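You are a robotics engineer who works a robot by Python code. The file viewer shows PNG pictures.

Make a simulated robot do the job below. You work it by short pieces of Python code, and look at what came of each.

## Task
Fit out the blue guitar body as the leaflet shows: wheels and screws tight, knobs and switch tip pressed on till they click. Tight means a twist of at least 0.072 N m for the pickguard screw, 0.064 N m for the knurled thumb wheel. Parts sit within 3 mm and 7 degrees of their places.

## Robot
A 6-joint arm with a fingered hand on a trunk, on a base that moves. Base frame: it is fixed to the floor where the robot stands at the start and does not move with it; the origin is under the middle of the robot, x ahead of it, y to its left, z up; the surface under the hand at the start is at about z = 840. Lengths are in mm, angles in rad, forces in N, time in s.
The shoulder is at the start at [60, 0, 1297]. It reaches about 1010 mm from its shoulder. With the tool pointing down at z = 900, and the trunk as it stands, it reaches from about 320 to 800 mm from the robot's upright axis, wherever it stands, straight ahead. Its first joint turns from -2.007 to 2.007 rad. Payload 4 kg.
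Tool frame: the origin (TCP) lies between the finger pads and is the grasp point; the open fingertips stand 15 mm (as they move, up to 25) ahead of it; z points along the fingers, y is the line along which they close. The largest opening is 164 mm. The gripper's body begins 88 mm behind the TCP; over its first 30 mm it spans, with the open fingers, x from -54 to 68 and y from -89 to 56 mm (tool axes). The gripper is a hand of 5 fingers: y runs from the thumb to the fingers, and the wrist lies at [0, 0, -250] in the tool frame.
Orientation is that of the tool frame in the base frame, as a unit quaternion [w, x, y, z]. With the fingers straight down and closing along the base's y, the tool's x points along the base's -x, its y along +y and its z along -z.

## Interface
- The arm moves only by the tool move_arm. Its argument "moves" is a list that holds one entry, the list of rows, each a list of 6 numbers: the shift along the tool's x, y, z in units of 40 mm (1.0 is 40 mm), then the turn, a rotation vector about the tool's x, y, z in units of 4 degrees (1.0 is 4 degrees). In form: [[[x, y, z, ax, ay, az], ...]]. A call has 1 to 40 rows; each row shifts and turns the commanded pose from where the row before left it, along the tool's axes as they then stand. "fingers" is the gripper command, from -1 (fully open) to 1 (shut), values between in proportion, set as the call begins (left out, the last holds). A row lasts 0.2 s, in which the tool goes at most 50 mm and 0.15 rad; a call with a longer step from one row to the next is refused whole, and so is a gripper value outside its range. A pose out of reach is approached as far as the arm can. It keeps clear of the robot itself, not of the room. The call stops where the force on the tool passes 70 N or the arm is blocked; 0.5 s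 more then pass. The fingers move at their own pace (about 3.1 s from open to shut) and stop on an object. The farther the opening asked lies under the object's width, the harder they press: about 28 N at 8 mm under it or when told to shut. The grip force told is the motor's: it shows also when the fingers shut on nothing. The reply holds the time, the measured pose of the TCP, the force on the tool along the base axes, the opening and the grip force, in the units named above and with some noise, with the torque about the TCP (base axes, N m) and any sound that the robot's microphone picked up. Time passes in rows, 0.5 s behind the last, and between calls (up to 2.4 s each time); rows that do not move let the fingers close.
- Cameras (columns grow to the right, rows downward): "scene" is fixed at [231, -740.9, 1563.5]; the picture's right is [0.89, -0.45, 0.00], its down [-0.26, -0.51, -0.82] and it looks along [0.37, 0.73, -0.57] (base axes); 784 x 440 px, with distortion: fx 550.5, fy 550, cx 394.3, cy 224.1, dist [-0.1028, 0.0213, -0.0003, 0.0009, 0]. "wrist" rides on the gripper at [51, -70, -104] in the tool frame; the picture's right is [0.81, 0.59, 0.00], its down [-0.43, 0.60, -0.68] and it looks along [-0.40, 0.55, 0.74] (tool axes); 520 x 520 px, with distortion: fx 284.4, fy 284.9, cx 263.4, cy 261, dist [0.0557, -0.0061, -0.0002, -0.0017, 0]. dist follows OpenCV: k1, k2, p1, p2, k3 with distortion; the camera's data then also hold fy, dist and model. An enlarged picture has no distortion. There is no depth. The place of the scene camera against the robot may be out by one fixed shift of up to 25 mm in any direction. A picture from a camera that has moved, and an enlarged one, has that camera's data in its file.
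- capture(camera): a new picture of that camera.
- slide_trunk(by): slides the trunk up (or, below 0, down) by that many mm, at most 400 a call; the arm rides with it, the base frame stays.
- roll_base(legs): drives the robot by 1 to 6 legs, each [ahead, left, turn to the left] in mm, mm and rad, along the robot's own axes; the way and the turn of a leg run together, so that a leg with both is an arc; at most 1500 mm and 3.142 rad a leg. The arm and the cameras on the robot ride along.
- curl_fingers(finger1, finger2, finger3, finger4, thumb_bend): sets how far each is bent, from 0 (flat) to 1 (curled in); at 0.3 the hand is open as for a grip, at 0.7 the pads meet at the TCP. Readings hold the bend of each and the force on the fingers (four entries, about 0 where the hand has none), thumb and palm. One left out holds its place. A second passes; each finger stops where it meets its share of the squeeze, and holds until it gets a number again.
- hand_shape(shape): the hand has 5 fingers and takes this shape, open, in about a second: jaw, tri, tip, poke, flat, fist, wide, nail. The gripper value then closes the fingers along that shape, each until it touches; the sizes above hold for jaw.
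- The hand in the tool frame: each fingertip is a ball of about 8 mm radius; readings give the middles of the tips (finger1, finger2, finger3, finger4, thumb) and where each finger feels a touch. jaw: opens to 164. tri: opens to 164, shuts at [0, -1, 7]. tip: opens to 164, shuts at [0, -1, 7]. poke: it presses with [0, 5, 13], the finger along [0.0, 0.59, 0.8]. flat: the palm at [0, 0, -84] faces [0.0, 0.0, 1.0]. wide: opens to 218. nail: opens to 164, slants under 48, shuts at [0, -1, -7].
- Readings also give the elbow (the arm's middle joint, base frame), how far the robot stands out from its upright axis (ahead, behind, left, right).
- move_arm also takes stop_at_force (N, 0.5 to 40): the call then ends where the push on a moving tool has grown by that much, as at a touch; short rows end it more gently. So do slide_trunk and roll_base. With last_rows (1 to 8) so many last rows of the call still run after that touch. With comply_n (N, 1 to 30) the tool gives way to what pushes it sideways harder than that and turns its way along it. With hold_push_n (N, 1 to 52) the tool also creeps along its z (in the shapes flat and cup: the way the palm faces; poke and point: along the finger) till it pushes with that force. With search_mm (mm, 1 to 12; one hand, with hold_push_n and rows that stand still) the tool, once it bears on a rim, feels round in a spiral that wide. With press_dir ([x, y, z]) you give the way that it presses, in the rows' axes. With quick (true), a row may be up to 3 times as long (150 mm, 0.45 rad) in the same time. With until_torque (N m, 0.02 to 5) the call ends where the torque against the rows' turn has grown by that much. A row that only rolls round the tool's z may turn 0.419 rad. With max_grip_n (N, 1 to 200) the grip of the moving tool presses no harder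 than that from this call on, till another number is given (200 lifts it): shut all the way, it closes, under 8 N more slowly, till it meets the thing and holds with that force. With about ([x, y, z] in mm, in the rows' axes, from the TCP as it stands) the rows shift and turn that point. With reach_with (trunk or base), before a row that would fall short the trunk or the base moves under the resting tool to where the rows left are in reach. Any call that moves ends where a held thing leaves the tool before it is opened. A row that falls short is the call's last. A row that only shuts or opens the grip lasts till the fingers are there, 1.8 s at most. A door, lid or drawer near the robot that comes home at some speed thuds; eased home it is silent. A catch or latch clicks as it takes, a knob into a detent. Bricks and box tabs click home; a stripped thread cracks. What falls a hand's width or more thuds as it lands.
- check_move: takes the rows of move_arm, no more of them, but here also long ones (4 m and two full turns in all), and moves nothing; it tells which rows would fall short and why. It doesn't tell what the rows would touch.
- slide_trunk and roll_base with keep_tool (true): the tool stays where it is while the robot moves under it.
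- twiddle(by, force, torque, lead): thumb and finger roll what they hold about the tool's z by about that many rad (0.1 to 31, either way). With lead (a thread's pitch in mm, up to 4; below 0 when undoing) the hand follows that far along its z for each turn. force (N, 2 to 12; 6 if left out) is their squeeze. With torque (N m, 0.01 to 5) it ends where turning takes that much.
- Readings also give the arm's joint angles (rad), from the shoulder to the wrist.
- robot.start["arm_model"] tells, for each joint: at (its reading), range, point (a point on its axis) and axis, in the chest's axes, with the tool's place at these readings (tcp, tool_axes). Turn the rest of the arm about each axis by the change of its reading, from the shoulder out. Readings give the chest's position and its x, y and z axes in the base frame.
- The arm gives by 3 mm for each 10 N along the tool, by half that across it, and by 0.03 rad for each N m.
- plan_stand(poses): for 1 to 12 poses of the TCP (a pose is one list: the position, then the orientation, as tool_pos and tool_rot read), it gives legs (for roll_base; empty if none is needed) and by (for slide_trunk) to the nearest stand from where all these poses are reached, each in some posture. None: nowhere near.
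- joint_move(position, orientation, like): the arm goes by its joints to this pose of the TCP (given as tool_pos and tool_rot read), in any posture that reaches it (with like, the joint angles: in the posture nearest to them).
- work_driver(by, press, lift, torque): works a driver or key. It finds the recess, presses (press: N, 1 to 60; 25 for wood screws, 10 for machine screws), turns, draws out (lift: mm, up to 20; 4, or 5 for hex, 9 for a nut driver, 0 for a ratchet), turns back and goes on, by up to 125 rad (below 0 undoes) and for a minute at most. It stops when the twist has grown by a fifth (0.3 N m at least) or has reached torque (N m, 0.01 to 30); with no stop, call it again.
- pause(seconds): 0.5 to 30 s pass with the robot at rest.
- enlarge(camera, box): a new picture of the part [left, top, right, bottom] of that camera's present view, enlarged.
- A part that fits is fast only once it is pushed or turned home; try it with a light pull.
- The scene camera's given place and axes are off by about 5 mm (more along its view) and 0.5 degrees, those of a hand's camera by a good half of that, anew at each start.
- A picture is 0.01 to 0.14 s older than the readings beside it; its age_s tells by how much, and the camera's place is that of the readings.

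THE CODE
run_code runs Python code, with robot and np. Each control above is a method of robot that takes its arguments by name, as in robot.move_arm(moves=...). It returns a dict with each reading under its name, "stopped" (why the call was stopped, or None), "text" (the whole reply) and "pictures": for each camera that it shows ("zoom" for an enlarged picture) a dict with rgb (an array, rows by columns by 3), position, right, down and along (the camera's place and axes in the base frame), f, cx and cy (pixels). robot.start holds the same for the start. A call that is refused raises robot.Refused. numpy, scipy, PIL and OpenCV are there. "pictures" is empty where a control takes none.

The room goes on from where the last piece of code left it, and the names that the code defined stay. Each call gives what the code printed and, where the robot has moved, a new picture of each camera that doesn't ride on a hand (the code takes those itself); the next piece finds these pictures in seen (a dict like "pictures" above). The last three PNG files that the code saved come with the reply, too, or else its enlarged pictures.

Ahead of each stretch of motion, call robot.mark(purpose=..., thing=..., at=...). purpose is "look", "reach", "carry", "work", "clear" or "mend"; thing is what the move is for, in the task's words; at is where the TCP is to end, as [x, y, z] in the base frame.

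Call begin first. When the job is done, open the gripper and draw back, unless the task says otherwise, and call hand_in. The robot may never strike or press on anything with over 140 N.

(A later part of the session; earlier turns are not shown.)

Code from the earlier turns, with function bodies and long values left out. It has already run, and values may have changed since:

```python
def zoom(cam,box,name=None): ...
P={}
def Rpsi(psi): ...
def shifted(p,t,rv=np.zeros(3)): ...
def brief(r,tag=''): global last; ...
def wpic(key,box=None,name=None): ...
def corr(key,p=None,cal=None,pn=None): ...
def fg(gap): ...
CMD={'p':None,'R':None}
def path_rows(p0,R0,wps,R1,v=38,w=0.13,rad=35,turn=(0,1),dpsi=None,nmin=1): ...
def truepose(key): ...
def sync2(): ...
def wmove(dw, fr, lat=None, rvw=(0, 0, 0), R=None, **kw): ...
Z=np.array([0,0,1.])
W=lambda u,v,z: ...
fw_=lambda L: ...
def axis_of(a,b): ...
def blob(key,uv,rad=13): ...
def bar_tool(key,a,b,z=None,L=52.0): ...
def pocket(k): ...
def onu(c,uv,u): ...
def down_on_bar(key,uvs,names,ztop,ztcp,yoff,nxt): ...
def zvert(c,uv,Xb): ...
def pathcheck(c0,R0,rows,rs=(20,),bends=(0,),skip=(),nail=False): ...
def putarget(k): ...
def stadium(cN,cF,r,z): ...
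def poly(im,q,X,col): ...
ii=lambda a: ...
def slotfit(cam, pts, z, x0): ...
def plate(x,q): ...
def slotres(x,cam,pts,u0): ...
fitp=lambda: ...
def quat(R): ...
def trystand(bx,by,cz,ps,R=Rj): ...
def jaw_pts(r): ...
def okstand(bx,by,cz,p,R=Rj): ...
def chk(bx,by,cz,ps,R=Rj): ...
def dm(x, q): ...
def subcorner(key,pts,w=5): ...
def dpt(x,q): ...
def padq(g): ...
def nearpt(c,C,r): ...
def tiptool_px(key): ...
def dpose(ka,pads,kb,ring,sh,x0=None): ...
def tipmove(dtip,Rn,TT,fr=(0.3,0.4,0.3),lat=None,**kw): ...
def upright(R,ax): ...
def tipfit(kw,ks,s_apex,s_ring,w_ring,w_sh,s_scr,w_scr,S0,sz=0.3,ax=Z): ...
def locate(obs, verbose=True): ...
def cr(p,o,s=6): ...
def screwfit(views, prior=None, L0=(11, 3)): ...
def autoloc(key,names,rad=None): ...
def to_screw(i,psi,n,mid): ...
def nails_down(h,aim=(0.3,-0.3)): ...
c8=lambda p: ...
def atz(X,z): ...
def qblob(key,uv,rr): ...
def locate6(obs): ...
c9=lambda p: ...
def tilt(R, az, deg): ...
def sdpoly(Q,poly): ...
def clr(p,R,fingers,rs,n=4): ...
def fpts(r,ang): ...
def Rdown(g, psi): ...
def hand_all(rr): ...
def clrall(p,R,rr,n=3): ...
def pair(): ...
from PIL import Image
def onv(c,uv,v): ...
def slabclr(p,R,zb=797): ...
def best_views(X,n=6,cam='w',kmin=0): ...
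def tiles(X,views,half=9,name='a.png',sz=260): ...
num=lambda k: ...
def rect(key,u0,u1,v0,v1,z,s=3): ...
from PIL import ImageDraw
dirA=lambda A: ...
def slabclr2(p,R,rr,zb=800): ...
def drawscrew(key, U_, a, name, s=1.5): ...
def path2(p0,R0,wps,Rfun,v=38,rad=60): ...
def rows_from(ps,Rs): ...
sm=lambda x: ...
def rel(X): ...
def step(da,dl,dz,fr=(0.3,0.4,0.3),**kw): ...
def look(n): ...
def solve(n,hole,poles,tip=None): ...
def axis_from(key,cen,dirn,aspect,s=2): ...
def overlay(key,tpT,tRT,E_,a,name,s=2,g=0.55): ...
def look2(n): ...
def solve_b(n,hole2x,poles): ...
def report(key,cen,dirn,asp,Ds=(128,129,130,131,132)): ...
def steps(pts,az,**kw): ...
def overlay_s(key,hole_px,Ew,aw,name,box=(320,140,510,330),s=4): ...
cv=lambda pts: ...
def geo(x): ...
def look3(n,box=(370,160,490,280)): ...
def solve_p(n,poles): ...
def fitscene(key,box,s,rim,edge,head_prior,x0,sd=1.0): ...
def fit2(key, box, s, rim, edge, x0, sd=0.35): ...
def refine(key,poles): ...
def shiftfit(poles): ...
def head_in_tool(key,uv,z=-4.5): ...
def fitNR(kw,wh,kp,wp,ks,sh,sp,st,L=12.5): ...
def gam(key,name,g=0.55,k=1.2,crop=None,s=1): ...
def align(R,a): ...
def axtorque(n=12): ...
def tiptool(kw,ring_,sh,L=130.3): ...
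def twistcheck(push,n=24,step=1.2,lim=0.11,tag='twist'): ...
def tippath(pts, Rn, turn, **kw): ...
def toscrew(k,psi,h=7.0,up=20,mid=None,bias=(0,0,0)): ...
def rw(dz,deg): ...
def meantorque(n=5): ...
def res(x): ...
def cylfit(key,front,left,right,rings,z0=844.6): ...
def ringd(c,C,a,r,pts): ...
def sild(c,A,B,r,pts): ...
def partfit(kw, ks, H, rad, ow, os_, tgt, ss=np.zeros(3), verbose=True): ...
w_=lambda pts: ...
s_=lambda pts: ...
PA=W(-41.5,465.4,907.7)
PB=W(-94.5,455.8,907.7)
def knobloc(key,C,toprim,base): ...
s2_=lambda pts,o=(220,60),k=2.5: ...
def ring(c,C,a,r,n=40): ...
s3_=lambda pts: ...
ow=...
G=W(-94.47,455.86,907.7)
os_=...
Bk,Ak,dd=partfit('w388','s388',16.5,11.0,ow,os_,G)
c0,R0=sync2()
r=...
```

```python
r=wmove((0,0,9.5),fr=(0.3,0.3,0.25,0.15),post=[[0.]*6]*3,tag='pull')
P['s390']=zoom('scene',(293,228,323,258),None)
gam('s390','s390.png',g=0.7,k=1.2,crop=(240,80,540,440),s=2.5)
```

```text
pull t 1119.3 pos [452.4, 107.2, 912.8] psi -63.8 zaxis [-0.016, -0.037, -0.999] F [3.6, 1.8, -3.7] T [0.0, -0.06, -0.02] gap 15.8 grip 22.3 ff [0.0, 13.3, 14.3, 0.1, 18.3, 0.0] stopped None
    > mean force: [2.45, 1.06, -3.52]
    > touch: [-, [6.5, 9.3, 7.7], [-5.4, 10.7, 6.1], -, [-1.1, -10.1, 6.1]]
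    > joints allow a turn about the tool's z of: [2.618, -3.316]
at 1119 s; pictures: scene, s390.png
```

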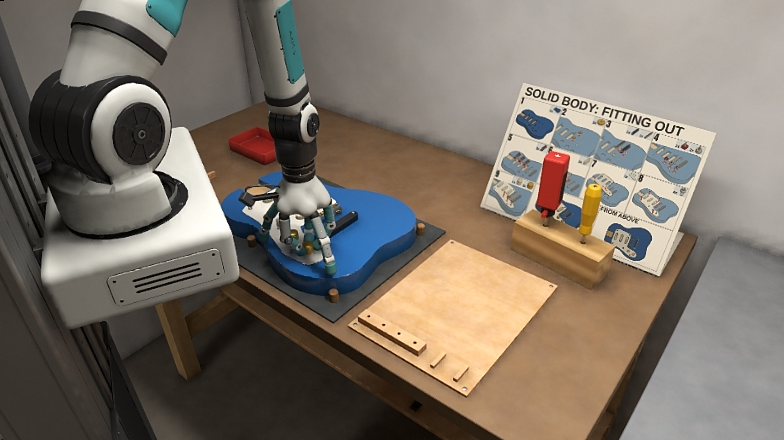

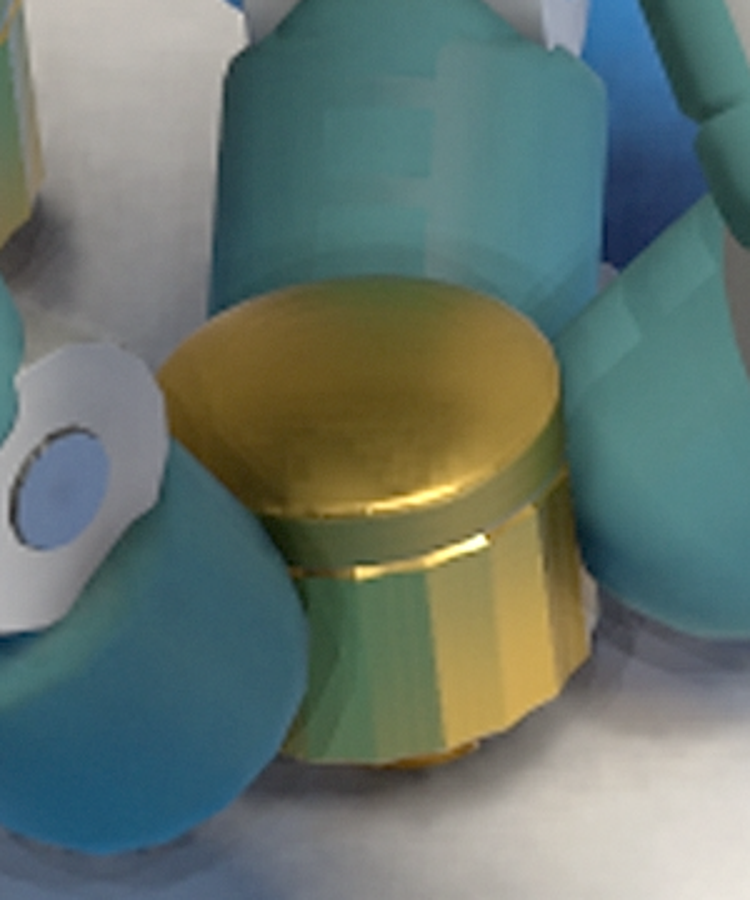

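```python
c0,R0=sync2();e=W(-40,500,1090)
robot.mark(purpose='clear',thing='gold knob',at=[float(a) for a in e])
rows=[[0.]*6]*2+path_rows(c0,R0,[c0+[0,0,70],e],Rpsi(-64),v=30,rad=30,turn=(0.3,1))+[[0.]*6]
r=brief(robot.move_arm(moves=[rows],fingers=fg(70),max_grip_n=200),'clear');CMD['p']=None
wpic('w391',None,'w391.png');P['s391']=zoom('scene',(235,175,365,275),'s391.png');P['s391b']=zoom('scene',(262,212,322,262),'s391b.png')
```

```text
clear t 1124.2 pos [471.5, 174.7, 1091.6] psi -64.2 zaxis [-0.003, -0.008, -1.0] F [-0.1, -0.3, 0.2] T [-0.05, -0.01, -0.03] gap 71.6 grip 0.0 ff [0.0, 0.0, 0.0, 0.0, 0.0, 0.0] stopped None
    > joints allow a turn about the tool's z of: [2.618, -3.316]
at 1124 s; pictures: scene, w391.png, s391.png, s391b.png
```

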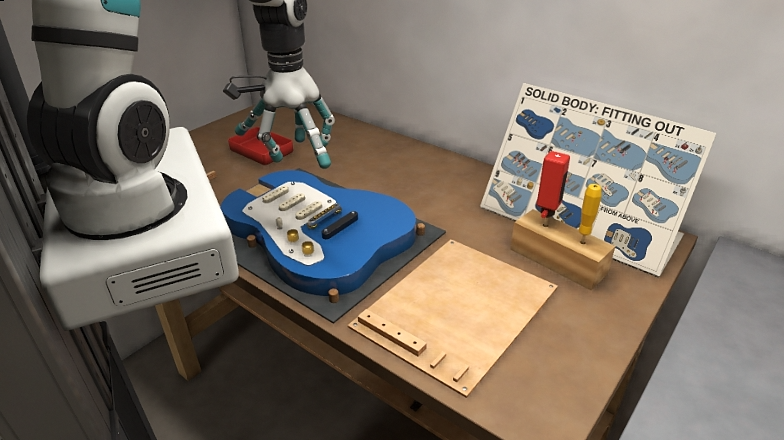

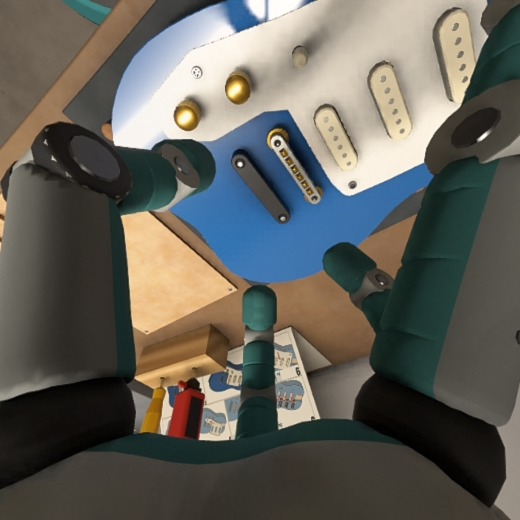

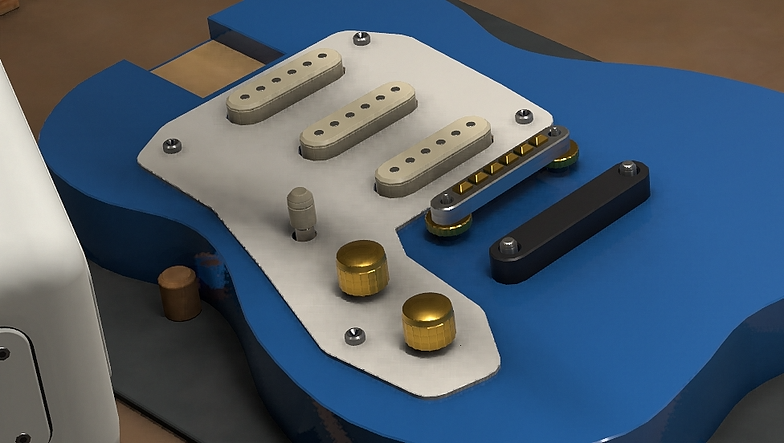

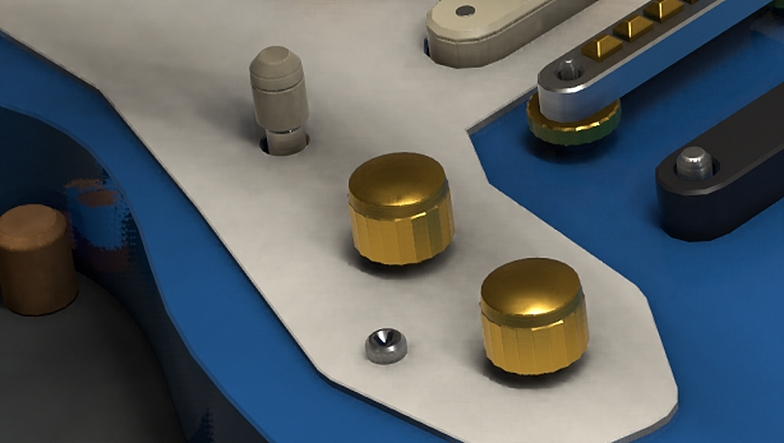

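```python
wpic('w392',(160,25,330,145),'w392.png')
P['s392']=zoom('scene',(600,220,660,268),'s392.png')
wpic('w393',(215,80,385,240),'w393.png')
```

```text
at 1124 s; pictures: w392.png, s392.png, w393.png
```

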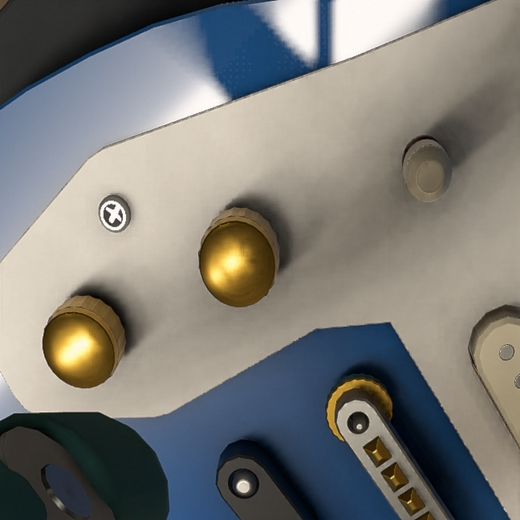

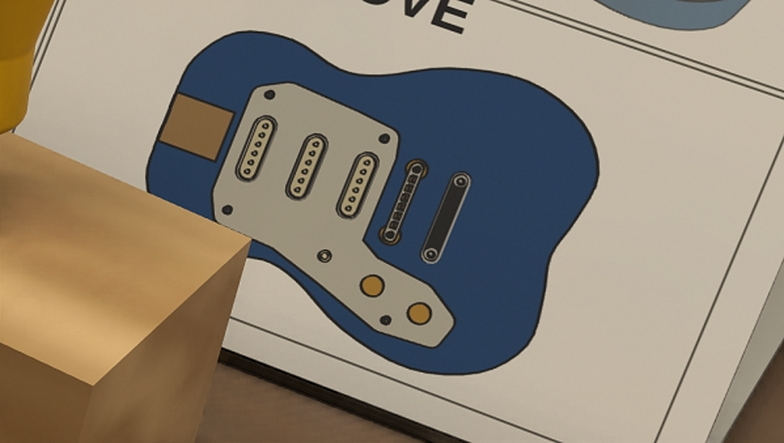

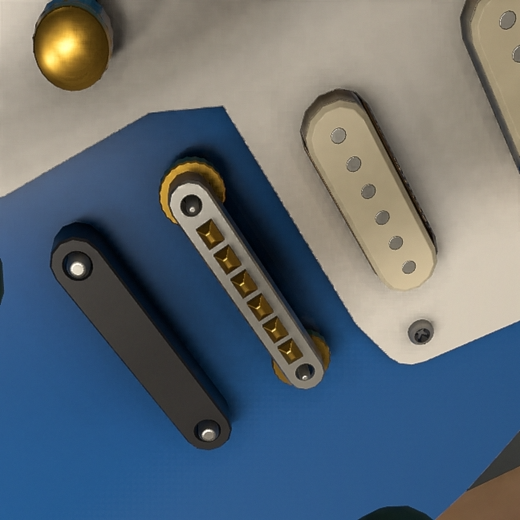

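```python
def overlay(key,c,name,s=2,crop=None):
    im=Image.fromarray(P[key]['rgb']);im=im.resize((im.width*s,im.height*s),Image.LANCZOS);d=ImageDraw.Draw(im)
    for C,rs in((PA,((893.3,11.1),(909.8,10.6))),(PB,((893.3,11.1),(909.8,10.6))),(W(13.1,477.2,0),((898.0,6.25),(915.3,3.7)))):
        for z,r_ in rs: d.line([tuple((q+0.5)*s) for q in ring(c,np.r_[C[:2],z],-Z,r_)],fill=(255,0,0))
    if crop: im=im.crop([a*s for a in crop])
    im.save(name)
overlay('s391b',corr('s391b'),'o1.png',crop=(200,20,640,400))
tp,tR=locate([('w392',(114.5,214.5),W(-66.6,436.6,896.0)),('w392',(244,484),W(-82,519,906.6))])
overlay('w392',shifted(corr('w392'),tp-truepose('w392')[0],np.zeros(3)),'o2.png',crop=(20,110,480,410))
P['s394']=zoom('scene',(480,130,640,295),'s394.png')
```

```text
true TCP [ -40.38  499.22 1090.36] shift [ 0.21 -0.12  1.7 ] res 0.56
at 1124 s; pictures: o1.png, o2.png, s394.png
```

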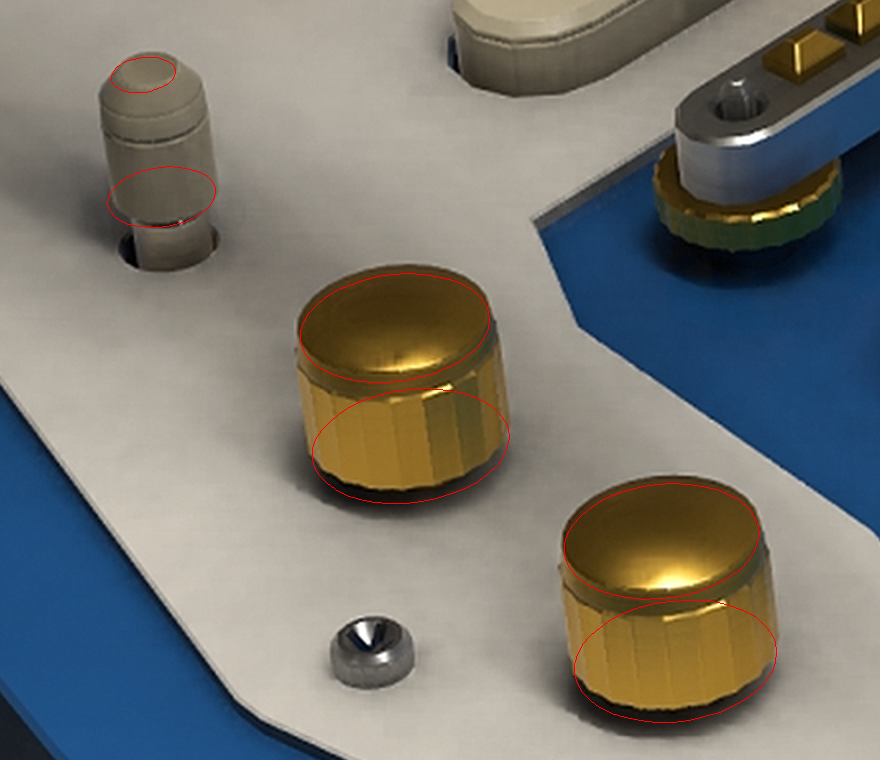

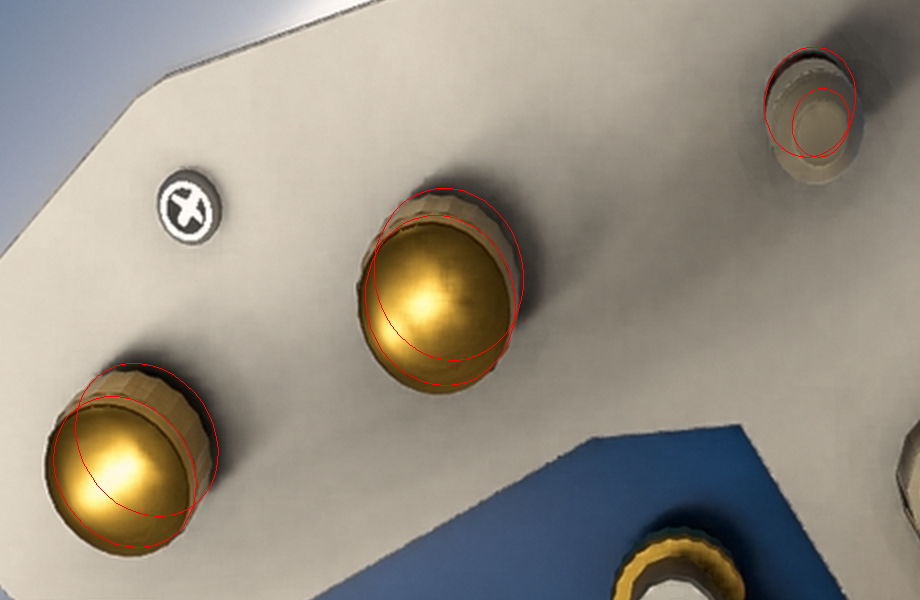

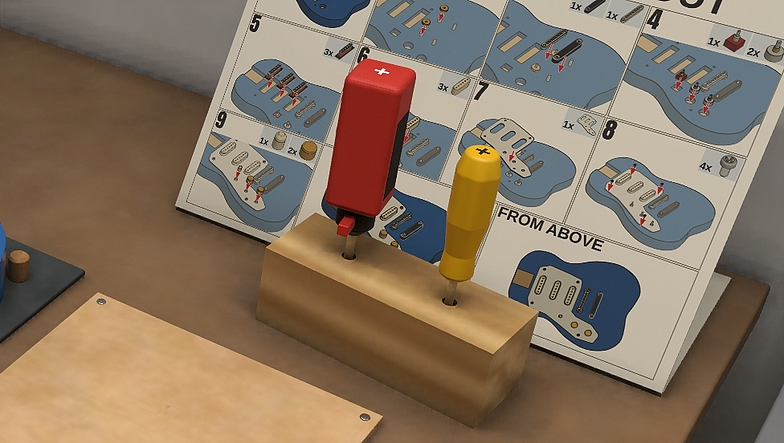

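Request:
hand_in()

```text
Handed in.
```

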